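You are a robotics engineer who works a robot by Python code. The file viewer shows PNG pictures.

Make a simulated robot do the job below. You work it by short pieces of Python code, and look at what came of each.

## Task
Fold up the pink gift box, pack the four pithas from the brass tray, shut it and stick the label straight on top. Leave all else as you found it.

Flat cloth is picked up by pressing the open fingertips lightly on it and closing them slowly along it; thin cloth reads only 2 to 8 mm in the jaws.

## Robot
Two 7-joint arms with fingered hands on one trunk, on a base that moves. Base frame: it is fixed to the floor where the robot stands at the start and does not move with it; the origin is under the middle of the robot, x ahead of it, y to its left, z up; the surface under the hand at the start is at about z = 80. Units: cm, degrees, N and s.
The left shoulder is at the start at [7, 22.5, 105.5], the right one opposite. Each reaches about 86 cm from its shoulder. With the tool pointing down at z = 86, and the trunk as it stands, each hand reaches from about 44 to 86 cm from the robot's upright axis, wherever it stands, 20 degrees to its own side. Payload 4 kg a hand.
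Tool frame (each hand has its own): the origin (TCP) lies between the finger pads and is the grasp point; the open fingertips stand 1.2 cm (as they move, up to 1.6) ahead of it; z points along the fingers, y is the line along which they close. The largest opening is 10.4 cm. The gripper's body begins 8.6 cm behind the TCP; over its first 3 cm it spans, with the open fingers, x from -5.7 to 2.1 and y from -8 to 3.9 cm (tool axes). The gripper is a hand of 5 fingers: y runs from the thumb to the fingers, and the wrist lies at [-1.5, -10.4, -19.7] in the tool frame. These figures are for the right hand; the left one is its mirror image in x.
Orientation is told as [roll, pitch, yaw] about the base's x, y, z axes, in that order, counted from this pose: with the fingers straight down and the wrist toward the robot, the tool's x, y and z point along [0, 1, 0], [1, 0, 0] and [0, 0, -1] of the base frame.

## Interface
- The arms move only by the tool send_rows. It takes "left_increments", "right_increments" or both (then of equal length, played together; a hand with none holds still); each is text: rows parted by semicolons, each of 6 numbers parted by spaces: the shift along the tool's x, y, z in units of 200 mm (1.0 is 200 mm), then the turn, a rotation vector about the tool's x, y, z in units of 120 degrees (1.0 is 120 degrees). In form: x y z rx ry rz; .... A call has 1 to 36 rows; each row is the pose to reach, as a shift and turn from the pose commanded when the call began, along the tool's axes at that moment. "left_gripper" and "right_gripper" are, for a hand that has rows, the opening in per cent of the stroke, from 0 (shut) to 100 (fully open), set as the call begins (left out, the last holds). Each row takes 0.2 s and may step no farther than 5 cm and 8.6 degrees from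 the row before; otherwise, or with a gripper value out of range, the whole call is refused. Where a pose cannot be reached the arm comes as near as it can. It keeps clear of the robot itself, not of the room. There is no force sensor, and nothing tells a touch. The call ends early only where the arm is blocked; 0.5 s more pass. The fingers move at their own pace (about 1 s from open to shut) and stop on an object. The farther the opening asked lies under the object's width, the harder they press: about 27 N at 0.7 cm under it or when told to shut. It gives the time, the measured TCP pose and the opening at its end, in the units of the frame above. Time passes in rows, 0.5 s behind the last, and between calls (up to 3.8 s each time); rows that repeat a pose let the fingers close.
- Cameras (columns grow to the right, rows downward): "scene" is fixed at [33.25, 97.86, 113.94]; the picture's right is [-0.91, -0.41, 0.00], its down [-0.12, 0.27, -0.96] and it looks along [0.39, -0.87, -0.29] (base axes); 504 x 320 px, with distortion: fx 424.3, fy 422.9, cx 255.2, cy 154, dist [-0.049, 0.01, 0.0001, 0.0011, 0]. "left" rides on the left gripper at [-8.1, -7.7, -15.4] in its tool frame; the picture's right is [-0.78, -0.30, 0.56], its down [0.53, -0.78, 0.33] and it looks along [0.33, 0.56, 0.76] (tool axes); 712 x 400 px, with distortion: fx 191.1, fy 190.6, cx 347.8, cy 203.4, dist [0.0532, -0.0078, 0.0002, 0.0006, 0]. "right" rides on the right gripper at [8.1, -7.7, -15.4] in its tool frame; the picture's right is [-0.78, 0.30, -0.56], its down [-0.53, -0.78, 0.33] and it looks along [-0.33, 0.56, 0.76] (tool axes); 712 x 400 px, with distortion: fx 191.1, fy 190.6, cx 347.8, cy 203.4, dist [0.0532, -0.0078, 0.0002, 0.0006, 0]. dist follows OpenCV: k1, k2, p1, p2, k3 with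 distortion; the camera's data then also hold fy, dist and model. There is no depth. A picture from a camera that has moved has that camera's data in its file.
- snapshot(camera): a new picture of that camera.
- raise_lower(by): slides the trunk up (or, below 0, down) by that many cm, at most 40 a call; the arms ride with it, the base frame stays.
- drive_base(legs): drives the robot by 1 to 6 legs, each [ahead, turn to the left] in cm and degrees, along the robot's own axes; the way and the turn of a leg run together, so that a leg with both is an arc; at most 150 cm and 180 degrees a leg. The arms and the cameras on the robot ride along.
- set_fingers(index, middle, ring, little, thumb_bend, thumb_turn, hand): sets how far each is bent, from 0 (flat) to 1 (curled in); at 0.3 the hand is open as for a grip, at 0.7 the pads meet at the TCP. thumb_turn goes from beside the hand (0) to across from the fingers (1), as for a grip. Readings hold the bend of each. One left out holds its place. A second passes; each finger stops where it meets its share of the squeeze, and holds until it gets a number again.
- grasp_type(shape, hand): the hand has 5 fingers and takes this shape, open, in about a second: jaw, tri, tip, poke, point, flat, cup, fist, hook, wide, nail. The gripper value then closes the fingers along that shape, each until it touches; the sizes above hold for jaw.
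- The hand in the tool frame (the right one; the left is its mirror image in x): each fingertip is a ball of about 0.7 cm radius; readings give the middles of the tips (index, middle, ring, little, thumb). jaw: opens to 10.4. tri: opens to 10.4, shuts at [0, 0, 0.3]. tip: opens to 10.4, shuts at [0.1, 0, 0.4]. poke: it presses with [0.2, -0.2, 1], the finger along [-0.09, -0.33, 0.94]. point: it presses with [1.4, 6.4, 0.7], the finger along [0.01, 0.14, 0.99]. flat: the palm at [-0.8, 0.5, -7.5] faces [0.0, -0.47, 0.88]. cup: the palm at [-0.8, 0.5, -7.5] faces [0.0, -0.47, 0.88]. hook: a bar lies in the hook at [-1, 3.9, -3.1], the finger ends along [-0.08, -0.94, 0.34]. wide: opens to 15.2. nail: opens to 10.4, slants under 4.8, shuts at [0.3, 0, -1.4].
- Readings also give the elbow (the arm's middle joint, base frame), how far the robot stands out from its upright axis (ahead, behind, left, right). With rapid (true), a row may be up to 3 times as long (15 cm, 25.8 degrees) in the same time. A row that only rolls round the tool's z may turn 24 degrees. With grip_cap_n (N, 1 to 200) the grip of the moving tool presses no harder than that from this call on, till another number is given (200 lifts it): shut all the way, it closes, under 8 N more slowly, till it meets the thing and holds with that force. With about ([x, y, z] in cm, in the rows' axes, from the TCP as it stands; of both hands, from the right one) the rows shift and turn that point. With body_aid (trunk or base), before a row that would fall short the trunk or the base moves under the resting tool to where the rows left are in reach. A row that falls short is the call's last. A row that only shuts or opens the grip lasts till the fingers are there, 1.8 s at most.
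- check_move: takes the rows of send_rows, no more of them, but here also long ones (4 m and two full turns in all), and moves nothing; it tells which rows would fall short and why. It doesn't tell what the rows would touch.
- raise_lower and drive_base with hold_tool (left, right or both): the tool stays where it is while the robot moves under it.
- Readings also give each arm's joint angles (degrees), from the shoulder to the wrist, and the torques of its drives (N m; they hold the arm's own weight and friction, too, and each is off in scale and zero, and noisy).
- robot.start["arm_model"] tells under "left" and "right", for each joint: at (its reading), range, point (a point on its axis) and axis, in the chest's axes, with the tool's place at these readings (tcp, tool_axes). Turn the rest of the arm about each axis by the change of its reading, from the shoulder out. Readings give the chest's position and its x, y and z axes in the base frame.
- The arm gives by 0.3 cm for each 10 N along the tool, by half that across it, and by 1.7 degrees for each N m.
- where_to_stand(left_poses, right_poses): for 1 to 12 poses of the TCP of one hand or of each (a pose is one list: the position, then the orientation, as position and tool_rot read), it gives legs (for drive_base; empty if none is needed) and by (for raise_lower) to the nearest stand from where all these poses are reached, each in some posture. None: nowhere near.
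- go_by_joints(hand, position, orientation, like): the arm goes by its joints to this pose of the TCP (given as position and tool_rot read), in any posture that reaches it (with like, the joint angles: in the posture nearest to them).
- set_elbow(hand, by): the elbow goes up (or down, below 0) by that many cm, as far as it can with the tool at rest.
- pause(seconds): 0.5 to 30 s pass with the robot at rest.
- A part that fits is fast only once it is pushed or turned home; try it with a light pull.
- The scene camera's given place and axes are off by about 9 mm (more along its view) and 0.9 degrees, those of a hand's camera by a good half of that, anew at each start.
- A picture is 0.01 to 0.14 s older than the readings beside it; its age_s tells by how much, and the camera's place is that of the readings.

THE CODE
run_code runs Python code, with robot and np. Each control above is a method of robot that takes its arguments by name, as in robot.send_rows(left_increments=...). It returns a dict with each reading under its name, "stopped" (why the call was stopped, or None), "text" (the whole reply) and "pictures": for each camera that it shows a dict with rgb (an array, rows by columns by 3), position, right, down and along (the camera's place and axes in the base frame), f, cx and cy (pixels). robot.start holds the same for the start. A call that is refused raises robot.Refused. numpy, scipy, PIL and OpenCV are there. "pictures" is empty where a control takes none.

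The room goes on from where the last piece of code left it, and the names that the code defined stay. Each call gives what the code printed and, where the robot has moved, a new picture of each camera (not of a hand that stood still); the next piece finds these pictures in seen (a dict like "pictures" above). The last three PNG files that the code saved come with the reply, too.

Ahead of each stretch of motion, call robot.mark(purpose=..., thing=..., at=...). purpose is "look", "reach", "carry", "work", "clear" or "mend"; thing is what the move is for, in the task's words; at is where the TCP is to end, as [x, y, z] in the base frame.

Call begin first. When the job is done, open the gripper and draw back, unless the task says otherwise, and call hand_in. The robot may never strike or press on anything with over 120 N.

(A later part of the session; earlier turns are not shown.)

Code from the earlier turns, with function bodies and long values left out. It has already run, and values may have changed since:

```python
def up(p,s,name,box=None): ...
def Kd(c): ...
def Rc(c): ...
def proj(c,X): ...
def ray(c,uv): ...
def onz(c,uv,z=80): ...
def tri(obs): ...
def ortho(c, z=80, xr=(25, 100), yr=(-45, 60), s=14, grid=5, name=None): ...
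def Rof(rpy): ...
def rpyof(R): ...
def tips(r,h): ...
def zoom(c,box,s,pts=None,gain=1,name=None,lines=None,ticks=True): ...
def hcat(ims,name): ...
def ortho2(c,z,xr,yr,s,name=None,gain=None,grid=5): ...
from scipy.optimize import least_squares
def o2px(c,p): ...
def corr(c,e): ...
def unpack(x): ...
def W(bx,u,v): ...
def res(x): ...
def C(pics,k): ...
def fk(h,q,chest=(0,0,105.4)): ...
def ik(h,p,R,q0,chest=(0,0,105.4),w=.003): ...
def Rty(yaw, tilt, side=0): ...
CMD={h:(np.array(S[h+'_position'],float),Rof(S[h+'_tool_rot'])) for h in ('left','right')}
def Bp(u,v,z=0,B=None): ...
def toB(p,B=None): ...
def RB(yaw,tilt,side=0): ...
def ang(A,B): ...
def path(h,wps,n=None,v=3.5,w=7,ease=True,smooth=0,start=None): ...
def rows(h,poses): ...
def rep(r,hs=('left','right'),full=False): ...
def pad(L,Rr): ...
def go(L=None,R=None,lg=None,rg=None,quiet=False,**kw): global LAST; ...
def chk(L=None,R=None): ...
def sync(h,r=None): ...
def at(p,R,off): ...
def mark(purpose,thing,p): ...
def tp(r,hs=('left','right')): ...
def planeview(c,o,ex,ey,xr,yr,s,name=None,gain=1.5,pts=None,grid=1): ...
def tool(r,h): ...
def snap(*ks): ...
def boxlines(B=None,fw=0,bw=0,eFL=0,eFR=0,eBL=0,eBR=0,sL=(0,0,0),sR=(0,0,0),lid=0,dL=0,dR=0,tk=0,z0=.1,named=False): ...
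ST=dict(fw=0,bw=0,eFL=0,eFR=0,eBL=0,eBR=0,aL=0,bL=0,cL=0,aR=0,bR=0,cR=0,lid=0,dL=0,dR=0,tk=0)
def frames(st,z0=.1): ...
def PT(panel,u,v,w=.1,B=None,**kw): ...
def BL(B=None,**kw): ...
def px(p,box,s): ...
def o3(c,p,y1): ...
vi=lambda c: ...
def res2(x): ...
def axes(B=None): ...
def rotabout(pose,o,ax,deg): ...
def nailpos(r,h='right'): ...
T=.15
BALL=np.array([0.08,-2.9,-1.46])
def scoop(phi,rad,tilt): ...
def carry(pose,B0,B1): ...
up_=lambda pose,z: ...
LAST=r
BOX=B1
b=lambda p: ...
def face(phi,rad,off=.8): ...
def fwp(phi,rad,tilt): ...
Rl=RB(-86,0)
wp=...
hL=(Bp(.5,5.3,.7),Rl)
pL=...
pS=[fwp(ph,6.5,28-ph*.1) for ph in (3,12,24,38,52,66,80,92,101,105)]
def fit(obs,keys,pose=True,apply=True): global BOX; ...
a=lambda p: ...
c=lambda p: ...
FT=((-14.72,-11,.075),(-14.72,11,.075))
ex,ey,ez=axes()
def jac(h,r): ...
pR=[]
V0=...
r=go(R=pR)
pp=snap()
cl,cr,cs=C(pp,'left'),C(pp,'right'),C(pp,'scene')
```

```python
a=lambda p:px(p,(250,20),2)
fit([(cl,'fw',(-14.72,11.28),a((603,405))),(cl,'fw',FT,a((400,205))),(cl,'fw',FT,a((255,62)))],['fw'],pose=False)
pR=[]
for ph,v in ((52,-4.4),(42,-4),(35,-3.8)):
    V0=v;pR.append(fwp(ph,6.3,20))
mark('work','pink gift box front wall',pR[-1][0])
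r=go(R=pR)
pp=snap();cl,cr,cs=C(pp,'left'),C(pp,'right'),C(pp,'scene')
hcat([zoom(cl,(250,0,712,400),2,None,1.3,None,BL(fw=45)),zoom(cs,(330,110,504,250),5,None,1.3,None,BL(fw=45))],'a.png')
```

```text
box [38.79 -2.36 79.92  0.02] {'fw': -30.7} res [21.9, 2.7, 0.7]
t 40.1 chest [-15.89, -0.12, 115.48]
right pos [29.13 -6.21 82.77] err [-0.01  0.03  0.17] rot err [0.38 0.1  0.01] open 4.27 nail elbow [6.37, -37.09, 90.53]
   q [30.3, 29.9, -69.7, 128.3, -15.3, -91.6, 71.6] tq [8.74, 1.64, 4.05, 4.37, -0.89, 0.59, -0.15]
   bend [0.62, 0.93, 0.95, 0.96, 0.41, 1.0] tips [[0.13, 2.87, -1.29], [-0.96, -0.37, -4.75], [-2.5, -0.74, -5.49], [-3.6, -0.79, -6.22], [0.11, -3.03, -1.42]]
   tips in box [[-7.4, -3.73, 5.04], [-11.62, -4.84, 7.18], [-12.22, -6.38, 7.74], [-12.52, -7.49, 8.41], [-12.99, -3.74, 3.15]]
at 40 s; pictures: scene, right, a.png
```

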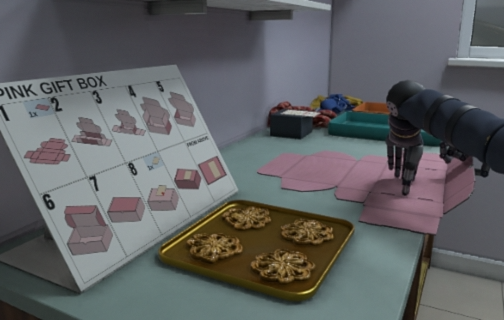

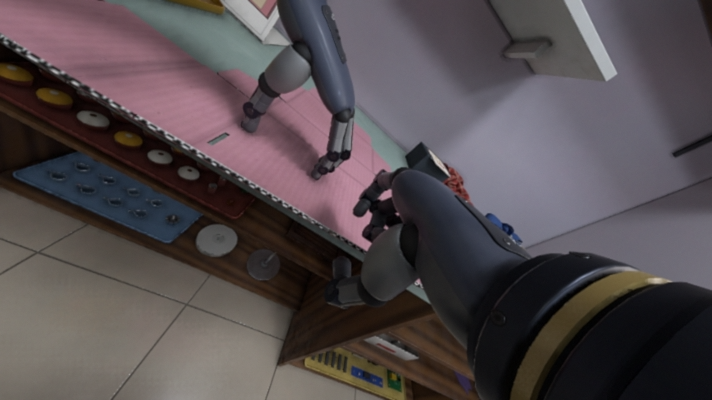

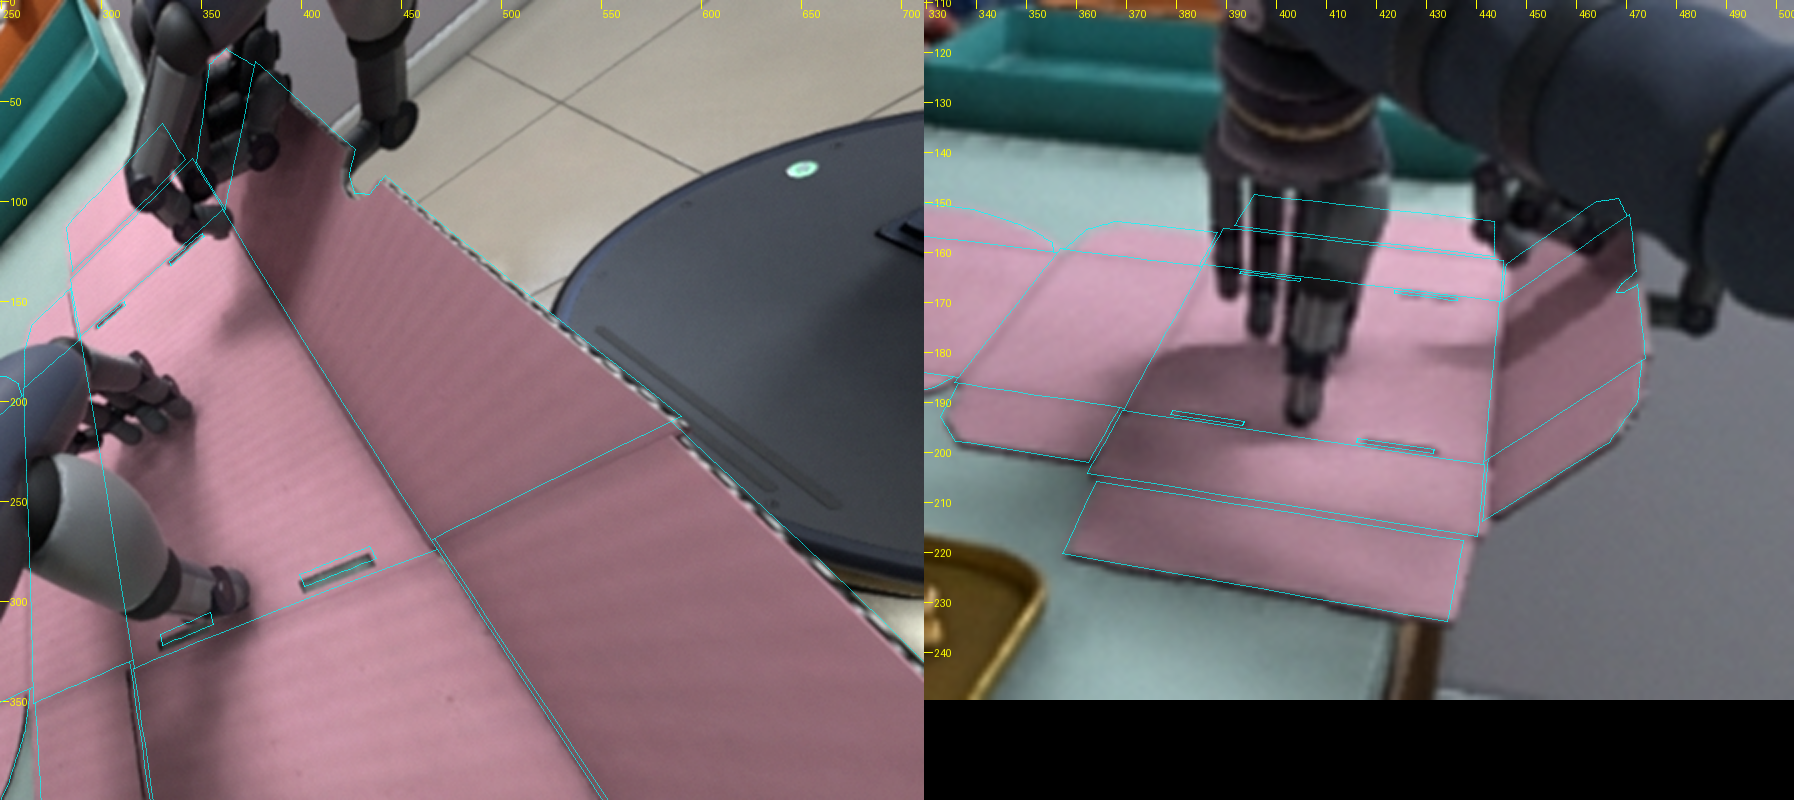

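```python
ST['fw']=45
Rr=RB(6,24)
tR=(Bp(-21,-3,6.5),Rr)
pR=path('right',[(CMD['right'][0]-ex*3+ez*.2,CMD['right'][1]),tR],v=2.5,smooth=.5)
tL=(Bp(10,17,9),RB(-72,10))
pL=path('left',[up_(CMD['left'],3),tL],n=len(pR),smooth=.6)
mark('clear','pink gift box',tR[0])
chk(pL,pR)
r=go(pL,pR,lg=100,quiet=True)
robot.grasp_type(shape='flat',hand='left');r=robot.grasp_type(shape='flat',hand='right');LAST=r;rep(r)
pp=snap()
```

```text
7 rows: right hand would fall short: row 6, 7 (row 6: the arm would meet the robot's body; short by 1.0 cm and 1.0 degrees; the last pose is in reach with the trunk moved by 10.0 cm; with body_aid the robot looks for a place from which the rows are in reach)
left fingertips at the last pose, as now bent (base frame): [[49.7, 10.2, 89.5], [51.4, 10.5, 89.5], [52.9, 11.1, 89.9], [54.3, 11.7, 91.3], [47.5, 19.0, 88.0]]
right fingertips at the last pose, as now bent (base frame): [[19.9, -5.1, 89.0], [15.6, -6.6, 90.7], [15.2, -8.3, 91.3], [15.0, -9.5, 91.9], [14.5, -5.7, 86.6]]
t 44.2 chest [-15.69, 0.05, 115.6]
left pos [48.22 13.65 88.63] err [-0.56 -1.   -0.29] rot err [ 0.84 -0.36 -1.42] open 9.6 flat elbow [16.8, 36.73, 99.9]
   q [56.0, 27.9, -40.6, 67.9, 85.4, -74.1, -52.7] tq [17.82, 1.3, 5.69, 4.75, 0.66, 0.55, 0.19]
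   bend [0.01, 0.0, 0.0, 0.04, 0.7, 0.0] tips [[-1.1, 9.57, -2.41], [0.94, 10.63, -1.85], [3.34, 9.68, -2.39], [5.4, 7.22, -3.22], [-4.09, 5.54, -4.7]]
   tips in box [[10.93, 7.0, 12.62], [13.21, 6.49, 12.26], [15.22, 8.16, 12.67], [16.46, 11.2, 13.11], [6.81, 10.31, 14.2]]
right pos [19.6  -5.58 85.75] err [ 1.81 -0.22 -0.67] rot err [ 0.12  0.61 -0.94] open 9.6 flat elbow [3.31, -37.88, 88.6]
   q [23.7, 30.7, -79.8, 143.9, -30.5, -100.6, 68.6] tq [6.83, 2.23, 2.25, 4.69, -0.99, 0.7, -0.11]
   bend [0.03, 0.05, 0.08, 0.13, 0.33, 0.1] tips [[1.01, 9.32, -2.02], [-1.06, 9.91, -1.26], [-3.32, 8.84, -1.56], [-5.63, 6.73, -2.78], [4.9, 5.23, -4.57]]
   tips in box [[-11.55, -1.54, 11.39], [-10.53, -3.53, 10.92], [-11.43, -5.88, 10.76], [-13.64, -8.39, 11.04], [-16.64, 1.91, 12.12]]
at 44 s; pictures: scene, right, left
```

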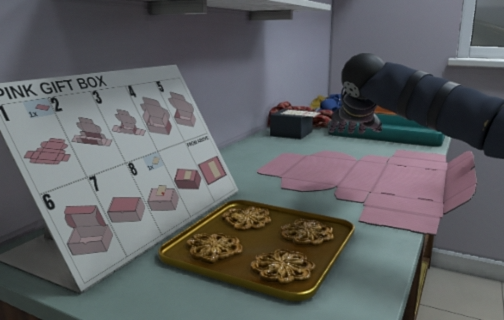

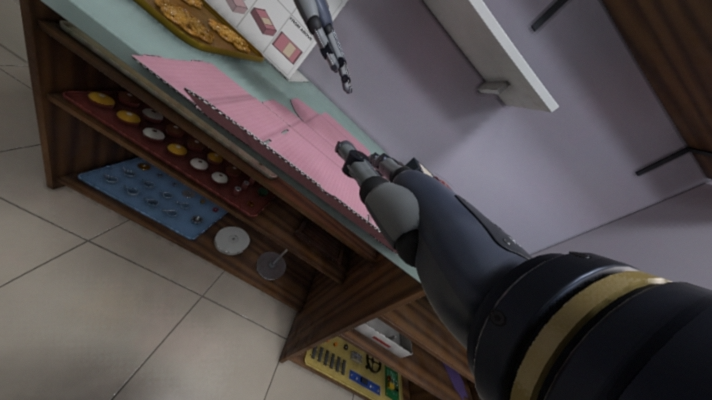

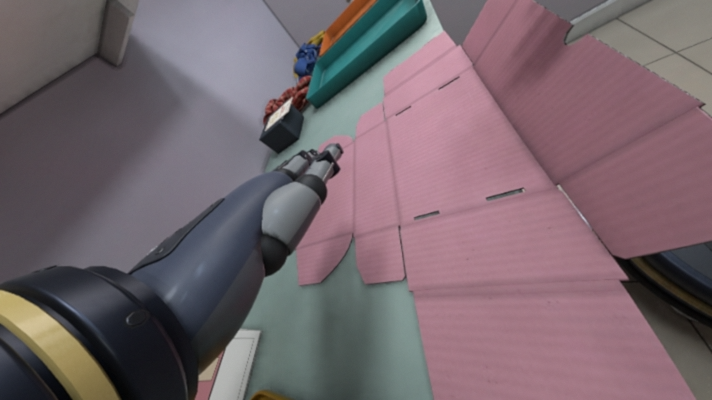

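```python
def chk(L=None,R=None,quiet=False):
    L,R=pad(L,R);kw={}
    if L: kw['left_increments']=rows('left',L)
    if R: kw['right_increments']=rows('right',R)
    r=robot.check_move(**kw);t=r['text'];ok='every row is in reach' in t
    if not(ok and quiet):print(len(L or R),'rows:',t.split('\n')[0])
    return ok
def run(L=None,R=None,**kw):
    if not chk(L,R,True): raise RuntimeError('not in reach')
    return go(L,R,**kw)
sync('left');sync('right')
FL={'left':np.array(LAST['left_fingertips'])};FL['right']=FL['left']*np.array([-1,1,1])
cl,cr,cs=C(pp,'left'),C(pp,'right'),C(pp,'scene')
hcat([zoom(cl,(270,0,712,400),2,None,1.3,None,BL()),zoom(cs,(330,110,504,250),5,None,1.3,None,BL())],'a.png')
Rr=RB(8,28);Rl=RB(-72,13)
MID=FL['right'][1]
pR=path('right',[at(Bp(-10.3,-5,7),Rr,MID),at(Bp(-11.2,-5,2.2),Rr,MID)],v=1.3)
tL=at(Bp(22,19.5,1.3),Rl,FL['left'][1])
pL=path('left',[at(Bp(20,20,7),Rl,FL['left'][1]),tL],v=2.5,smooth=.7)
print(len(pR),len(pL),tL[0]);chk(pL,pR)
for nm,pose in [('wait',tL),('in',at(Bp(16.3,9,2.8),Rl,FL['left'][4])),('top',at(Bp(8,9,9),Rl,FL['left'][4])),('end',at(Bp(-1,9,4.5),Rl,FL['left'][4]))]:
    q,e=ik('left',pose[0],pose[1],np.array(LAST['left_joint angles']),np.array(LAST['chest position']));print(nm,np.round(q),e,np.round(toB(pose[0]+FL['left']@pose[1].T),1).tolist(),fk('left',q,np.array(LAST['chest position']))[2][[3,5]].round(1).tolist())
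```

```text
10 11 [56.81 26.32 77.03]
11 rows: left hand would fall short: row 7, 8, 9, 10, 11 (row 7: the arm is stretched; short by 0.3 cm and 0.0 degrees; no clear posture reaches the last pose from here; it does with the base 10.0 cm ahead and 0.0 to the left; with body_aid the robot looks for a place from which the rows are in reach)
wait [  67.   17.  -36.    7.   93.  -69. -101.] 2.741470094717699 [[19.7, 20.0, 1.6], [22.0, 19.5, 1.3], [24.0, 21.2, 1.6], [25.1, 24.3, 1.9], [15.5, 23.3, 2.9]] [[21.4, 31.1, 104.9], [49.7, 39.0, 94.8]]
in [ 68.   5. -38.   7.  91. -62. -93.] 1.8473692115291238 [[20.5, 5.7, 1.5], [22.8, 5.2, 1.2], [24.8, 7.0, 1.5], [25.9, 10.1, 1.7], [16.3, 9.0, 2.8]] [[22.4, 24.2, 104.6], [51.7, 25.8, 94.2]]
top [ 52.  24. -40.  61.  86. -68. -60.] 0.00063485905975755 [[12.2, 5.7, 7.7], [14.5, 5.2, 7.4], [16.5, 7.0, 7.7], [17.6, 10.1, 7.9], [8.0, 9.0, 9.0]] [[16.4, 34.8, 97.9], [46.2, 26.4, 100.0]]
end [ 36.  34. -40.  84.  84. -61. -52.] 0.0015490636572077071 [[3.2, 5.7, 3.2], [5.5, 5.2, 2.9], [7.5, 7.0, 3.2], [8.6, 10.1, 3.4], [-1.0, 9.0, 4.5]] [[9.2, 39.7, 93.8], [37.2, 26.4, 95.5]]
at 44 s; pictures: scene, a.png
```

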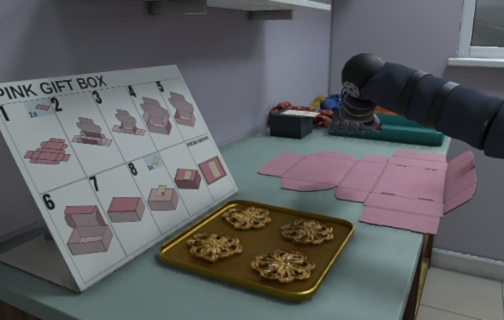

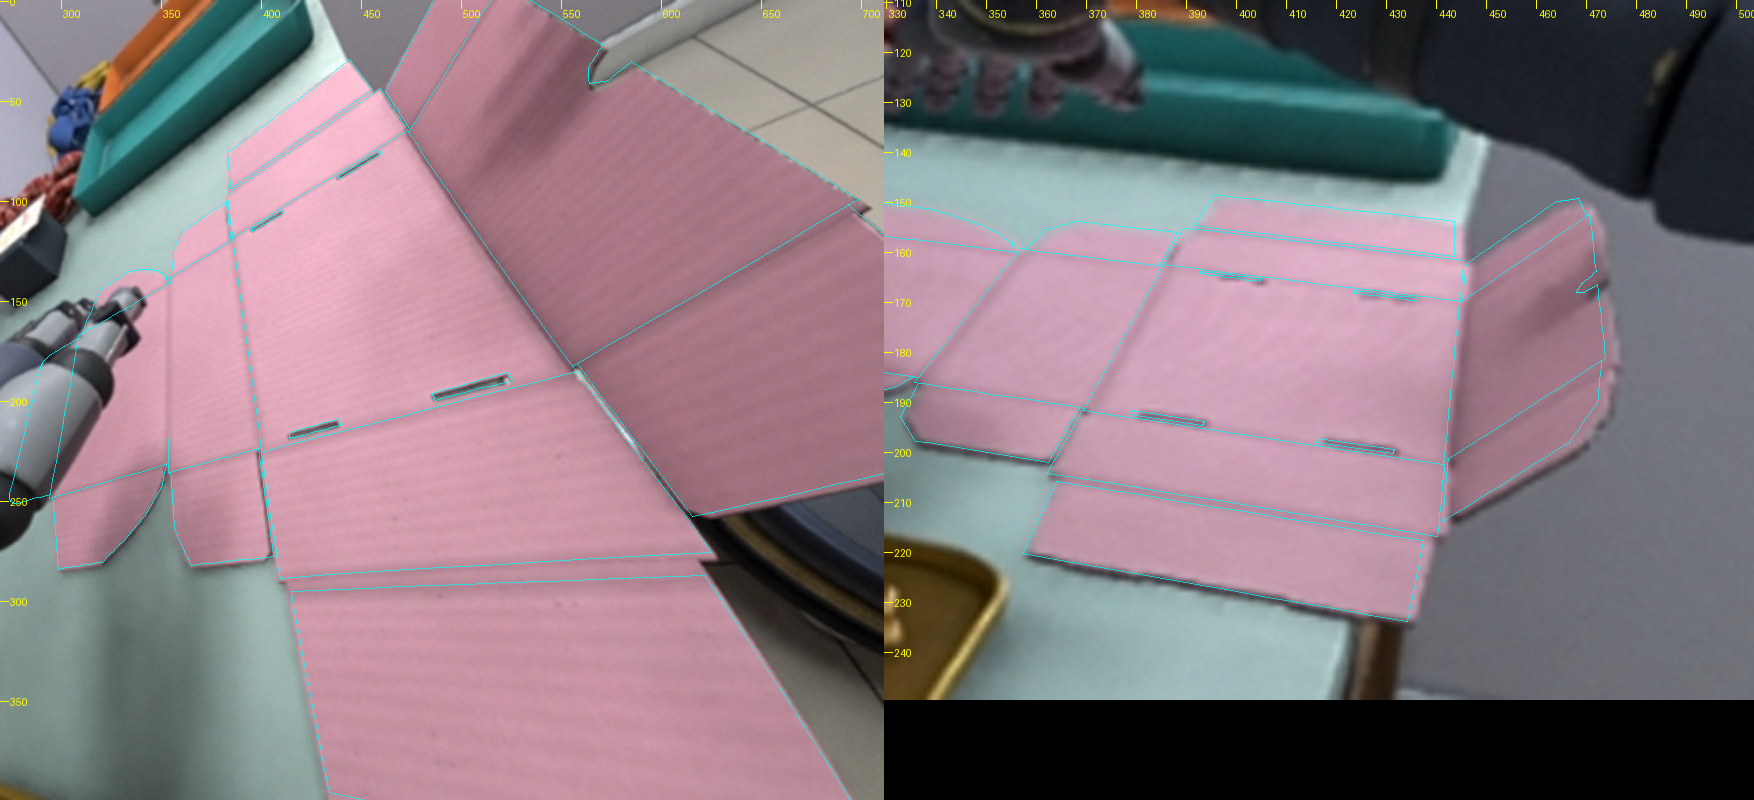

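```python
ST['fw']=43
LT=FL['left'][4]
Rl=RB(-68,13,10)
tL=at(Bp(13,22,1.75),Rl,LT)
pL=path('left',[at(Bp(11.5,21.5,8),Rl,LT),tL],v=2.2,smooth=.7,n=11)
pR=path('right',[at(Bp(-10.3,-5,7),Rr,MID),at(Bp(-11.2,-5,2.2),Rr,MID)],v=1.3,n=11)
print(np.round(toB(tL[0]+FL['left']@tL[1].T),1).tolist())
mark('work','pink gift box',pR[-1][0])
r=run(pL,pR)
pp=snap();cl,cr,cs=C(pp,'left'),C(pp,'right'),C(pp,'scene')
zoom(cs,(240,110,504,250),6,tp(r),1.4,'a.png')
```

```text
[[17.6, 19.1, 1.0], [20.0, 18.8, 1.0], [21.7, 20.6, 1.7], [22.6, 23.7, 2.3], [13.0, 22.0, 1.8]]
11 rows: right hand would fall short: row 2, 3, 4, 5, 6, 7, 8, 9, 10, 11 (row 2: the arm would meet the robot's body; short by 1.4 cm and 1.0 degrees; another posture of the arm reaches the last pose; with body_aid the robot looks for a place from which the rows are in reach)
Traceback (most recent call last):
  File "code36", line 10, in <module>
    r=run(pL,pR)
  File "code35", line 10, in run
    if not chk(L,R,True): raise RuntimeError('not in reach')
                          ^^^^^^^^^^^^^^^^^^^^^^^^^^^^^^^^^^
RuntimeError: not in reach
at 44 s; pictures: scene
```

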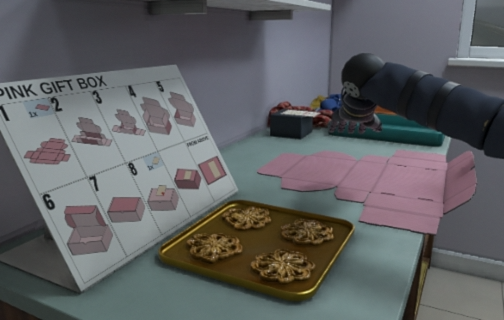

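```python
for yaw,tilt,u,v in [(8,26,-8.7,-5),(8,24,-8.5,-5),(20,26,-8.7,-4),(30,26,-8.7,-2),(0,26,-8.5,-6)]:
    Rr=RB(yaw,tilt)
    pR=path('right',[at(Bp(u+.7,v,6.5),Rr,MID),at(Bp(u,v,1.1),Rr,MID)],v=1.3,n=11)
    print(yaw,tilt,u,v,pR[-1][0]);chk(pL,pR)
```

```text
8 26 -8.7 -5 [21.3  -7.65 74.7 ]
11 rows: every row is in reach
8 24 -8.5 -5 [21.29 -7.68 75.01]
11 rows: every row is in reach
20 26 -8.7 -4 [21.55 -8.47 74.7 ]
11 rows: every row is in reach
30 26 -8.7 -2 [22.05 -7.92 74.7 ]
11 rows: every row is in reach
0 26 -8.5 -6 [21.55 -7.42 74.7 ]
11 rows: every row is in reach
at 44 s; pictures: scene
```

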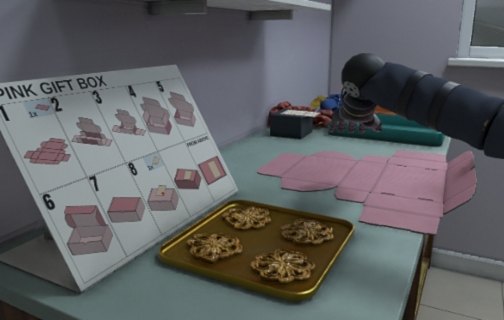

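```python
Rr=RB(4,26)
pR=path('right',[at(Bp(-8.0,-3.5,6.5),Rr,MID),at(Bp(-8.7,-3.5,1.15),Rr,MID)],v=1.3,n=11)
mark('work','pink gift box',pR[-1][0])
r=run(pL,pR)
pp=snap();cl,cr,cs=C(pp,'left'),C(pp,'right'),C(pp,'scene')
zoom(cs,(240,110,504,250),6,tp(r),1.4,'a.png')
```

```text
t 46.9 chest [-15.72, 0.06, 115.57]
left pos [54.72 25.67 76.92] err [-0.1   0.11  0.28] rot err [-0.15  0.11  0.24] open 9.6 flat elbow [17.8, 34.65, 99.98]
   q [56.3, 23.4, -33.2, 29.9, 91.1, -65.2, -93.6] tq [18.84, 2.28, 2.77, 5.72, 0.74, 0.1, 0.28]
   bend [0.01, 0.0, 0.0, 0.03, 0.7, 0.0] tips [[-1.1, 9.57, -2.41], [0.94, 10.63, -1.85], [3.34, 9.68, -2.39], [5.41, 7.34, -3.31], [-4.09, 5.54, -4.7]]
   tips in box [[17.55, 19.2, 1.26], [19.9, 18.9, 1.31], [21.64, 20.75, 2.03], [22.53, 23.8, 2.74], [12.93, 22.11, 2.05]]
right pos [20.96 -5.49 75.06] err [-0.34  0.04  0.31] rot err [ 0.1  -0.09  0.12] open 0.02 flat elbow [0.98, -39.21, 89.09]
   q [19.5, 34.1, -85.6, 125.1, -40.8, -84.6, 84.8] tq [6.3, 2.39, 2.62, 4.34, -0.58, 0.32, -0.12]
   bend [0.0, 0.0, 0.0, 0.01, 0.7, 0.0] tips [[1.09, 9.52, -2.27], [-1.05, 10.61, -1.83], [-3.21, 9.71, -2.42], [-5.56, 7.43, -3.6], [3.98, 5.67, -4.73]]
   tips in box [[-10.37, -1.51, 1.37], [-9.05, -3.56, 1.45], [-9.96, -5.79, 1.58], [-12.35, -8.32, 1.63], [-15.11, 1.05, 1.89]]
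at 47 s; pictures: scene, right, left, a.png
```

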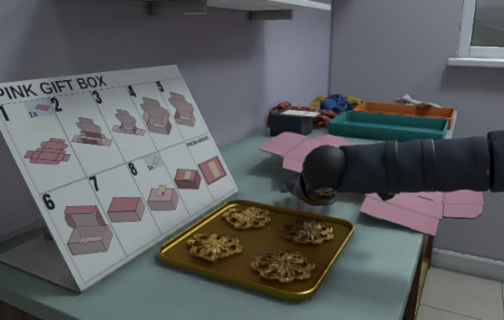

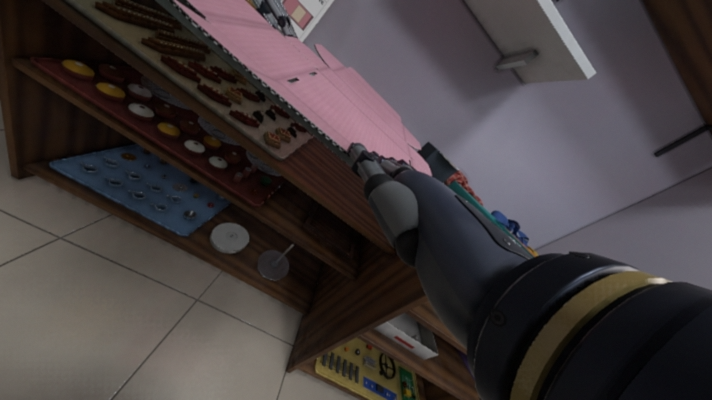

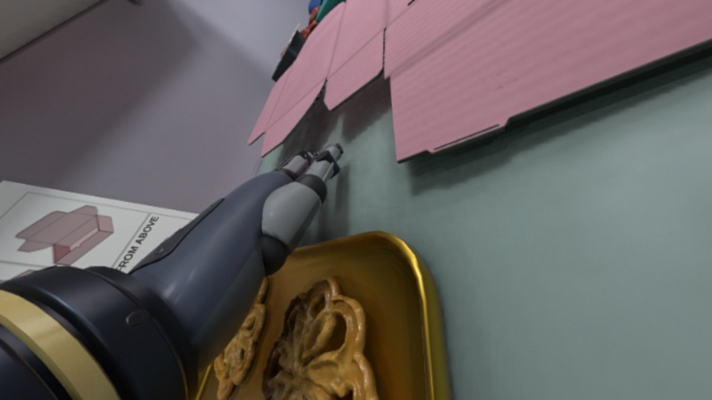

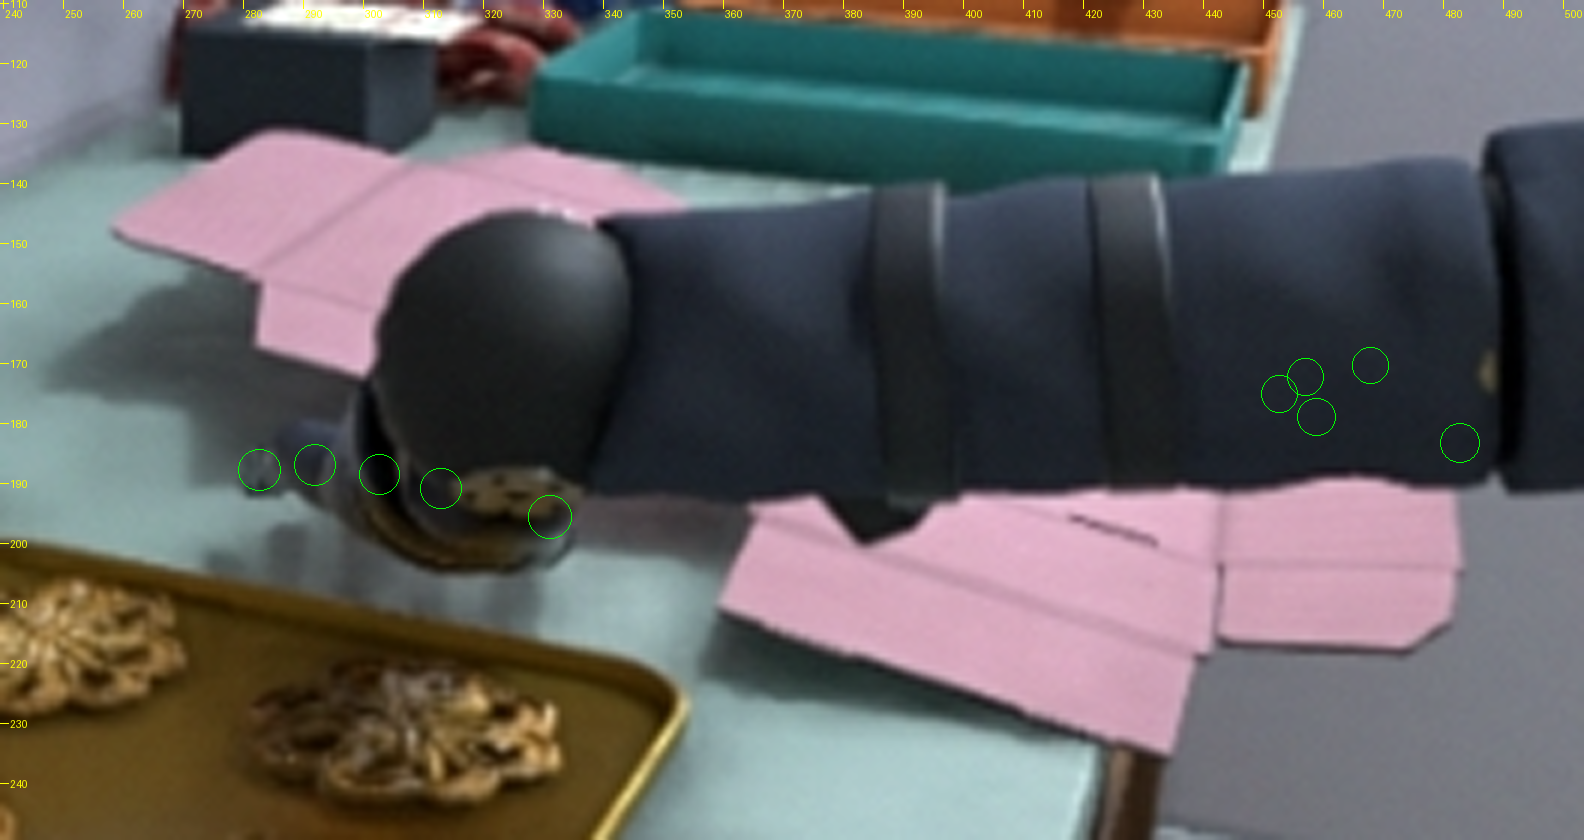

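```python
for nm,o in [('d1',[(cs,(282.2,167.2)),(cl,(261,155.5))]),('iwB',[(cs,(359.2,210.5)),(cl,(398,162))]),('tuck',[(cs,(258.3,148.5)),(cl,(248,141))])]:
    X,e=tri(o);print(nm,toB(X),e)
def onplane(c,uv,o,n):
    d=ray(c,uv);return c['position']+d*((o-c['position'])@n)/(d@n)
for uv in [(328,110),(382,72),(298,122)]: print(toB(onplane(cl,uv,Bp(0,18.05 if uv[0]>300 else 17.1,0),ey)))
zoom(cl,(220,20,460,220),6,tp(LAST,['left']),1.4,'a.png')
```

```text
d1 [25.32 16.97  4.87] [array([ 0.2, -0.5]), array([0.7, 0.8])]
iwB [ 6.38 27.25  2.14] [array([-0. , -0.1]), array([0.3, 0. ])]
tuck [34.65  8.77  6.13] [array([ 0.5, -1.2]), array([1.3, 1.6])]
[12.77 18.05  3.24]
[ 7.42 18.05  2.29]
[16.8  17.1   4.27]
at 47 s; pictures: a.png
```

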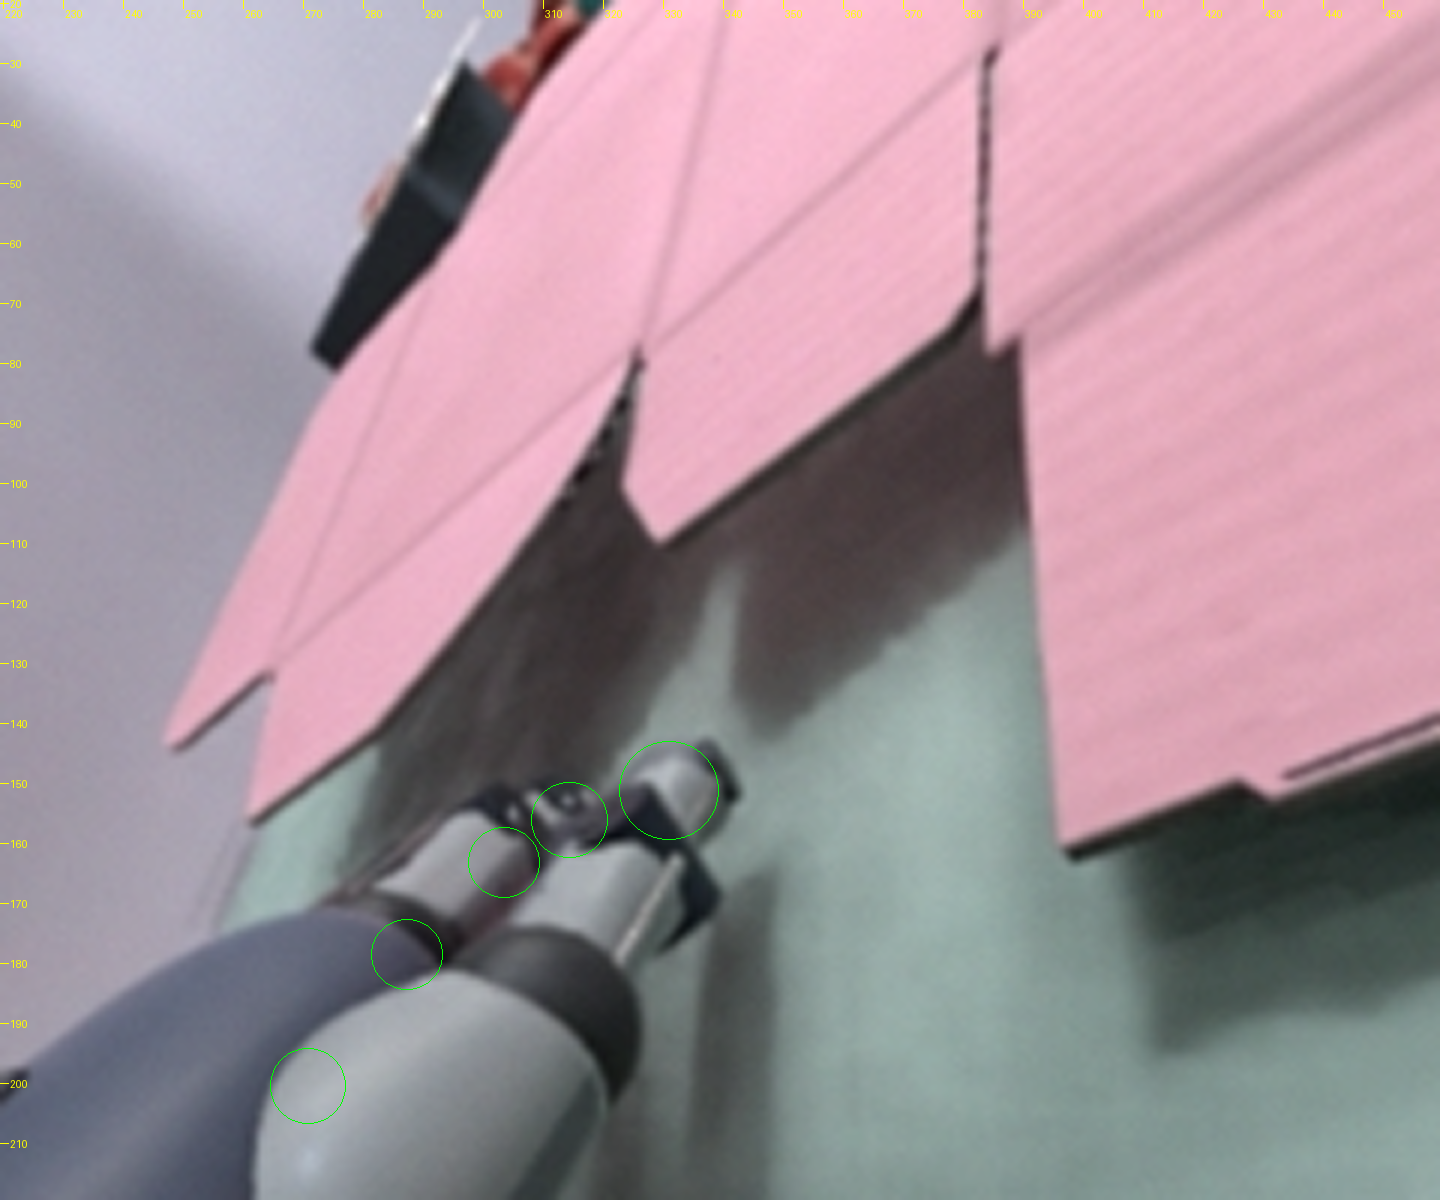

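```python
tL=at(Bp(12.6,16.0,1.55),Rl,LT)
pL=path('left',[tL],n=4)
Rr=RB(2,20)
tR=at(Bp(1.5,.5,-.35),Rr,MID)
pR=[CMD['right']]*3+path('right',[at(Bp(-8.3,-3.3,4.6),RB(4,23),MID),at(Bp(1.0,.3,4.2),Rr,MID),at(Bp(1.5,.5,1.3),Rr,MID)],v=2,smooth=.6)+[up_(tR,.9),up_(tR,.3),tR]
mark('reach','pink gift box back wall',tL[0])
r=run(pL,pR)
pp=snap();cl,cr,cs=C(pp,'left'),C(pp,'right'),C(pp,'scene')
hcat([zoom(cl,(220,0,712,330),2,None,1.3,None,BL(bw=12,fw=25)),zoom(cr,(60,0,460,330),2,None,1.3,None,BL(bw=12,fw=25))],'a.png')
```

```text
t 50.7 chest [-15.8, -0.07, 115.49]
left pos [54.28 19.83 76.41] err [-0.14  0.27 -0.03] rot err [0.01 0.27 0.12] open 9.6 flat elbow [16.87, 33.42, 97.91]
   q [52.2, 21.7, -35.0, 40.9, 87.0, -60.5, -83.7] tq [19.97, 1.21, 4.19, 6.82, 1.17, 0.34, 0.29]
   bend [0.01, 0.01, 0.0, 0.02, 0.72, 0.0] tips [[-1.1, 9.57, -2.41], [1.04, 10.56, -1.72], [3.17, 9.71, -2.44], [5.47, 7.42, -3.26], [-4.09, 5.54, -4.7]]
   tips in box [[17.1, 13.34, 0.72], [19.55, 13.13, 0.64], [21.04, 14.8, 1.51], [22.19, 17.87, 2.18], [12.49, 16.26, 1.53]]
right pos [30.86 -1.11 75.05] err [-0.04  0.14  0.85] rot err [ 0.33 -1.39  0.28] open 0.02 flat elbow [6.44, -33.47, 88.38]
   q [28.1, 22.6, -75.6, 111.1, -23.6, -80.6, 77.8] tq [5.57, 1.37, 0.95, 1.49, 1.1, -0.13, -0.19]
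   bend [0.0, 0.0, 0.0, 0.01, 0.7, 0.0] tips [[1.13, 9.81, -2.56], [-1.06, 10.85, -2.32], [-3.23, 9.9, -2.64], [-5.56, 7.43, -3.6], [3.98, 5.67, -4.73]]
   tips in box [[0.22, 2.68, 1.1], [1.37, 0.53, 1.24], [0.45, -1.68, 1.18], [-2.1, -4.11, 1.17], [-4.53, 5.34, 1.62]]
at 51 s; pictures: scene, right, left, a.png
```

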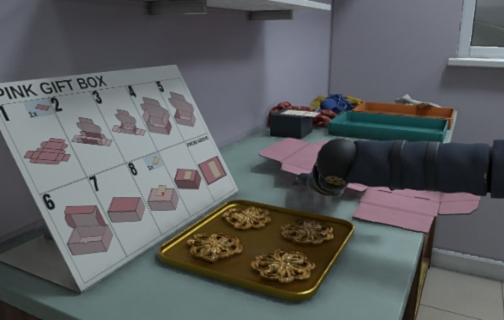

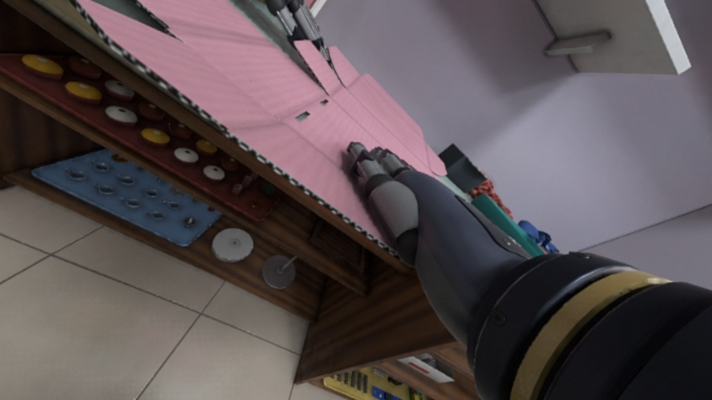

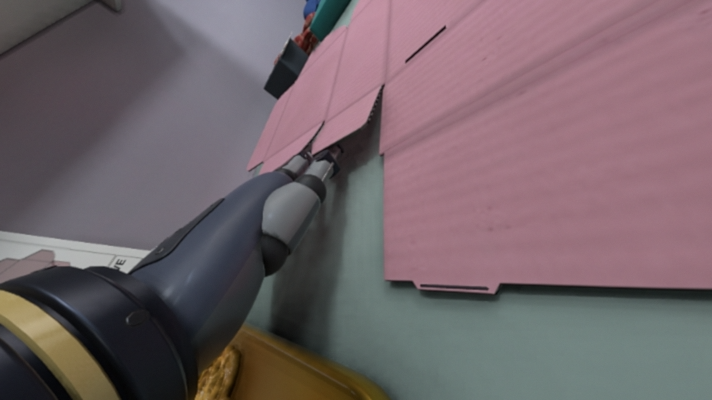

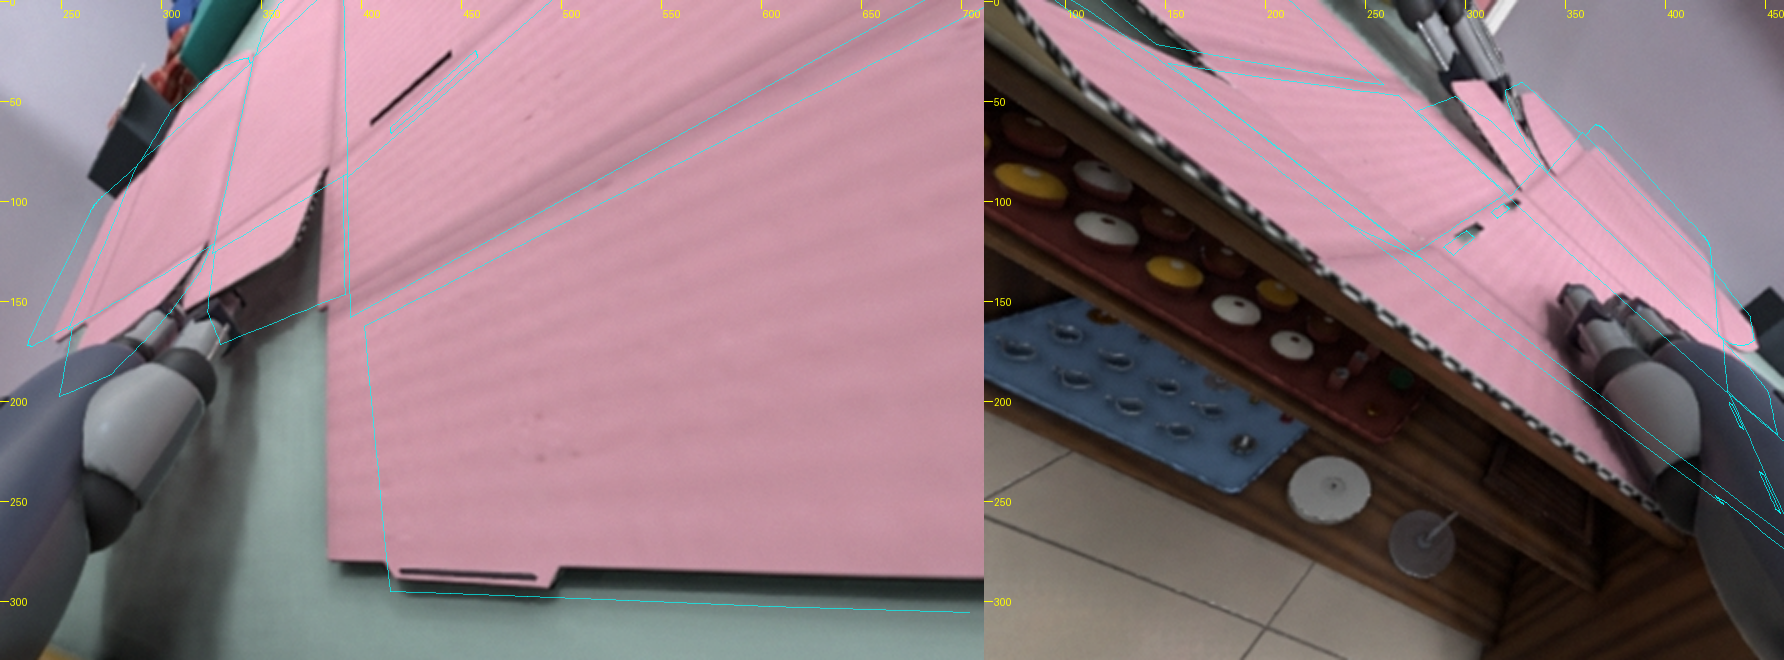

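```python
a=lambda p:px(p,(220,0),2);b=lambda p:px((p[0]-984,p[1]),(60,0),2)
fit([(cl,'base',(6.6,27.17,T),a((330,560))),(cl,'base',(7.3,19.2,T),a((320,311))),(cl,'base',(7.3,11.6,T),a((328,168))),(cl,'base',(5.3,11,T),a((371,123))),(cl,'base',(2.3,11,T),a((450,53))),(cl,'base',((0,27.17,T),(5,27.17,T)),a((900,575))),(cr,'base',(-3.8,11,T),b((1470,234))),(cr,'base',(3.8,11,T),b((1511,204)))],[])
ex,ey,ez=axes()
def bface(phi,rad,off=.8):
    f=np.radians(phi);return 7.25+rad*np.cos(f)+off*np.sin(f),.1+rad*np.sin(f)-off*np.cos(f)
def bwp(phi,yaw,side,v=9.6,rad=6.2,tilt=13):
    u,z=bface(phi,rad);return at(Bp(u,v,z),RB(yaw,tilt,side),LT)
wp=[at(Bp(12.4,13,1.8),RB(-68,13,10),LT),bwp(24,-69,9)]+[bwp(ph,y,s) for ph,y,s in [(36,-72,8),(48,-76,6),(60,-80,4),(72,-84,2),(84,-87,0),(94,-88,0),(103,-88,0)]]
pL=[CMD['left']]+path('left',wp,v=1.3,w=5)
pR=[up_(CMD['right'],-.3),up_(CMD['right'],-.55)]
mark('work','pink gift box back wall',pL[-1][0])
r=run(pL,pR);print(len(pL))
pp=snap();cl,cr,cs=C(pp,'left'),C(pp,'right'),C(pp,'scene')
hcat([zoom(cl,(220,0,712,400),2,None,1.3,None,BL(bw=103,fw=25)),zoom(cr,(60,0,460,330),2,None,1.3,None,BL(bw=103,fw=25))],'a.png')
```

```text
box [38.92 -2.72 79.92 -2.9 ] {} res [1.5, 2.7, 6.1, 6.3, 6.6, 0.2, 3.0, 5.2]
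15 rows: left hand would fall short: row 11, 12, 13 (row 11: the arm is stretched; short by 1.0 cm and 4.0 degrees; another posture of the arm reaches the last pose; with body_aid the robot looks for a place from which the rows are in reach)
Traceback (most recent call last):
  File "code41", line 13, in <module>
    r=run(pL,pR);print(len(pL))
  File "code35", line 10, in run
    if not chk(L,R,True): raise RuntimeError('not in reach')
                          ^^^^^^^^^^^^^^^^^^^^^^^^^^^^^^^^^^
RuntimeError: not in reach
at 51 s; pictures: scene
```

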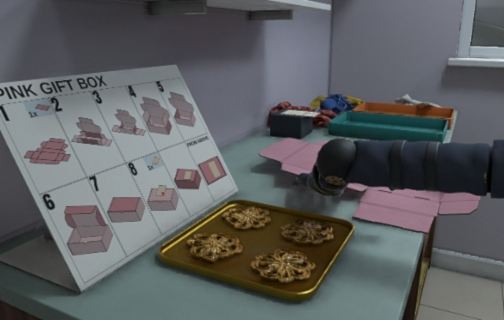

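```python
zoom(cl,(300,0,712,320),4,None,1.3,'a.png',BL(bw=12,fw=12))
zoom(cs,(330,160,504,250),8,None,1.3,'b.png',BL(bw=12,fw=12))
zoom(cr,(100,0,400,180),5,None,1.3,'c.png',BL(bw=12,fw=12))
```

```text
at 51 s; pictures: a.png, b.png, c.png
```

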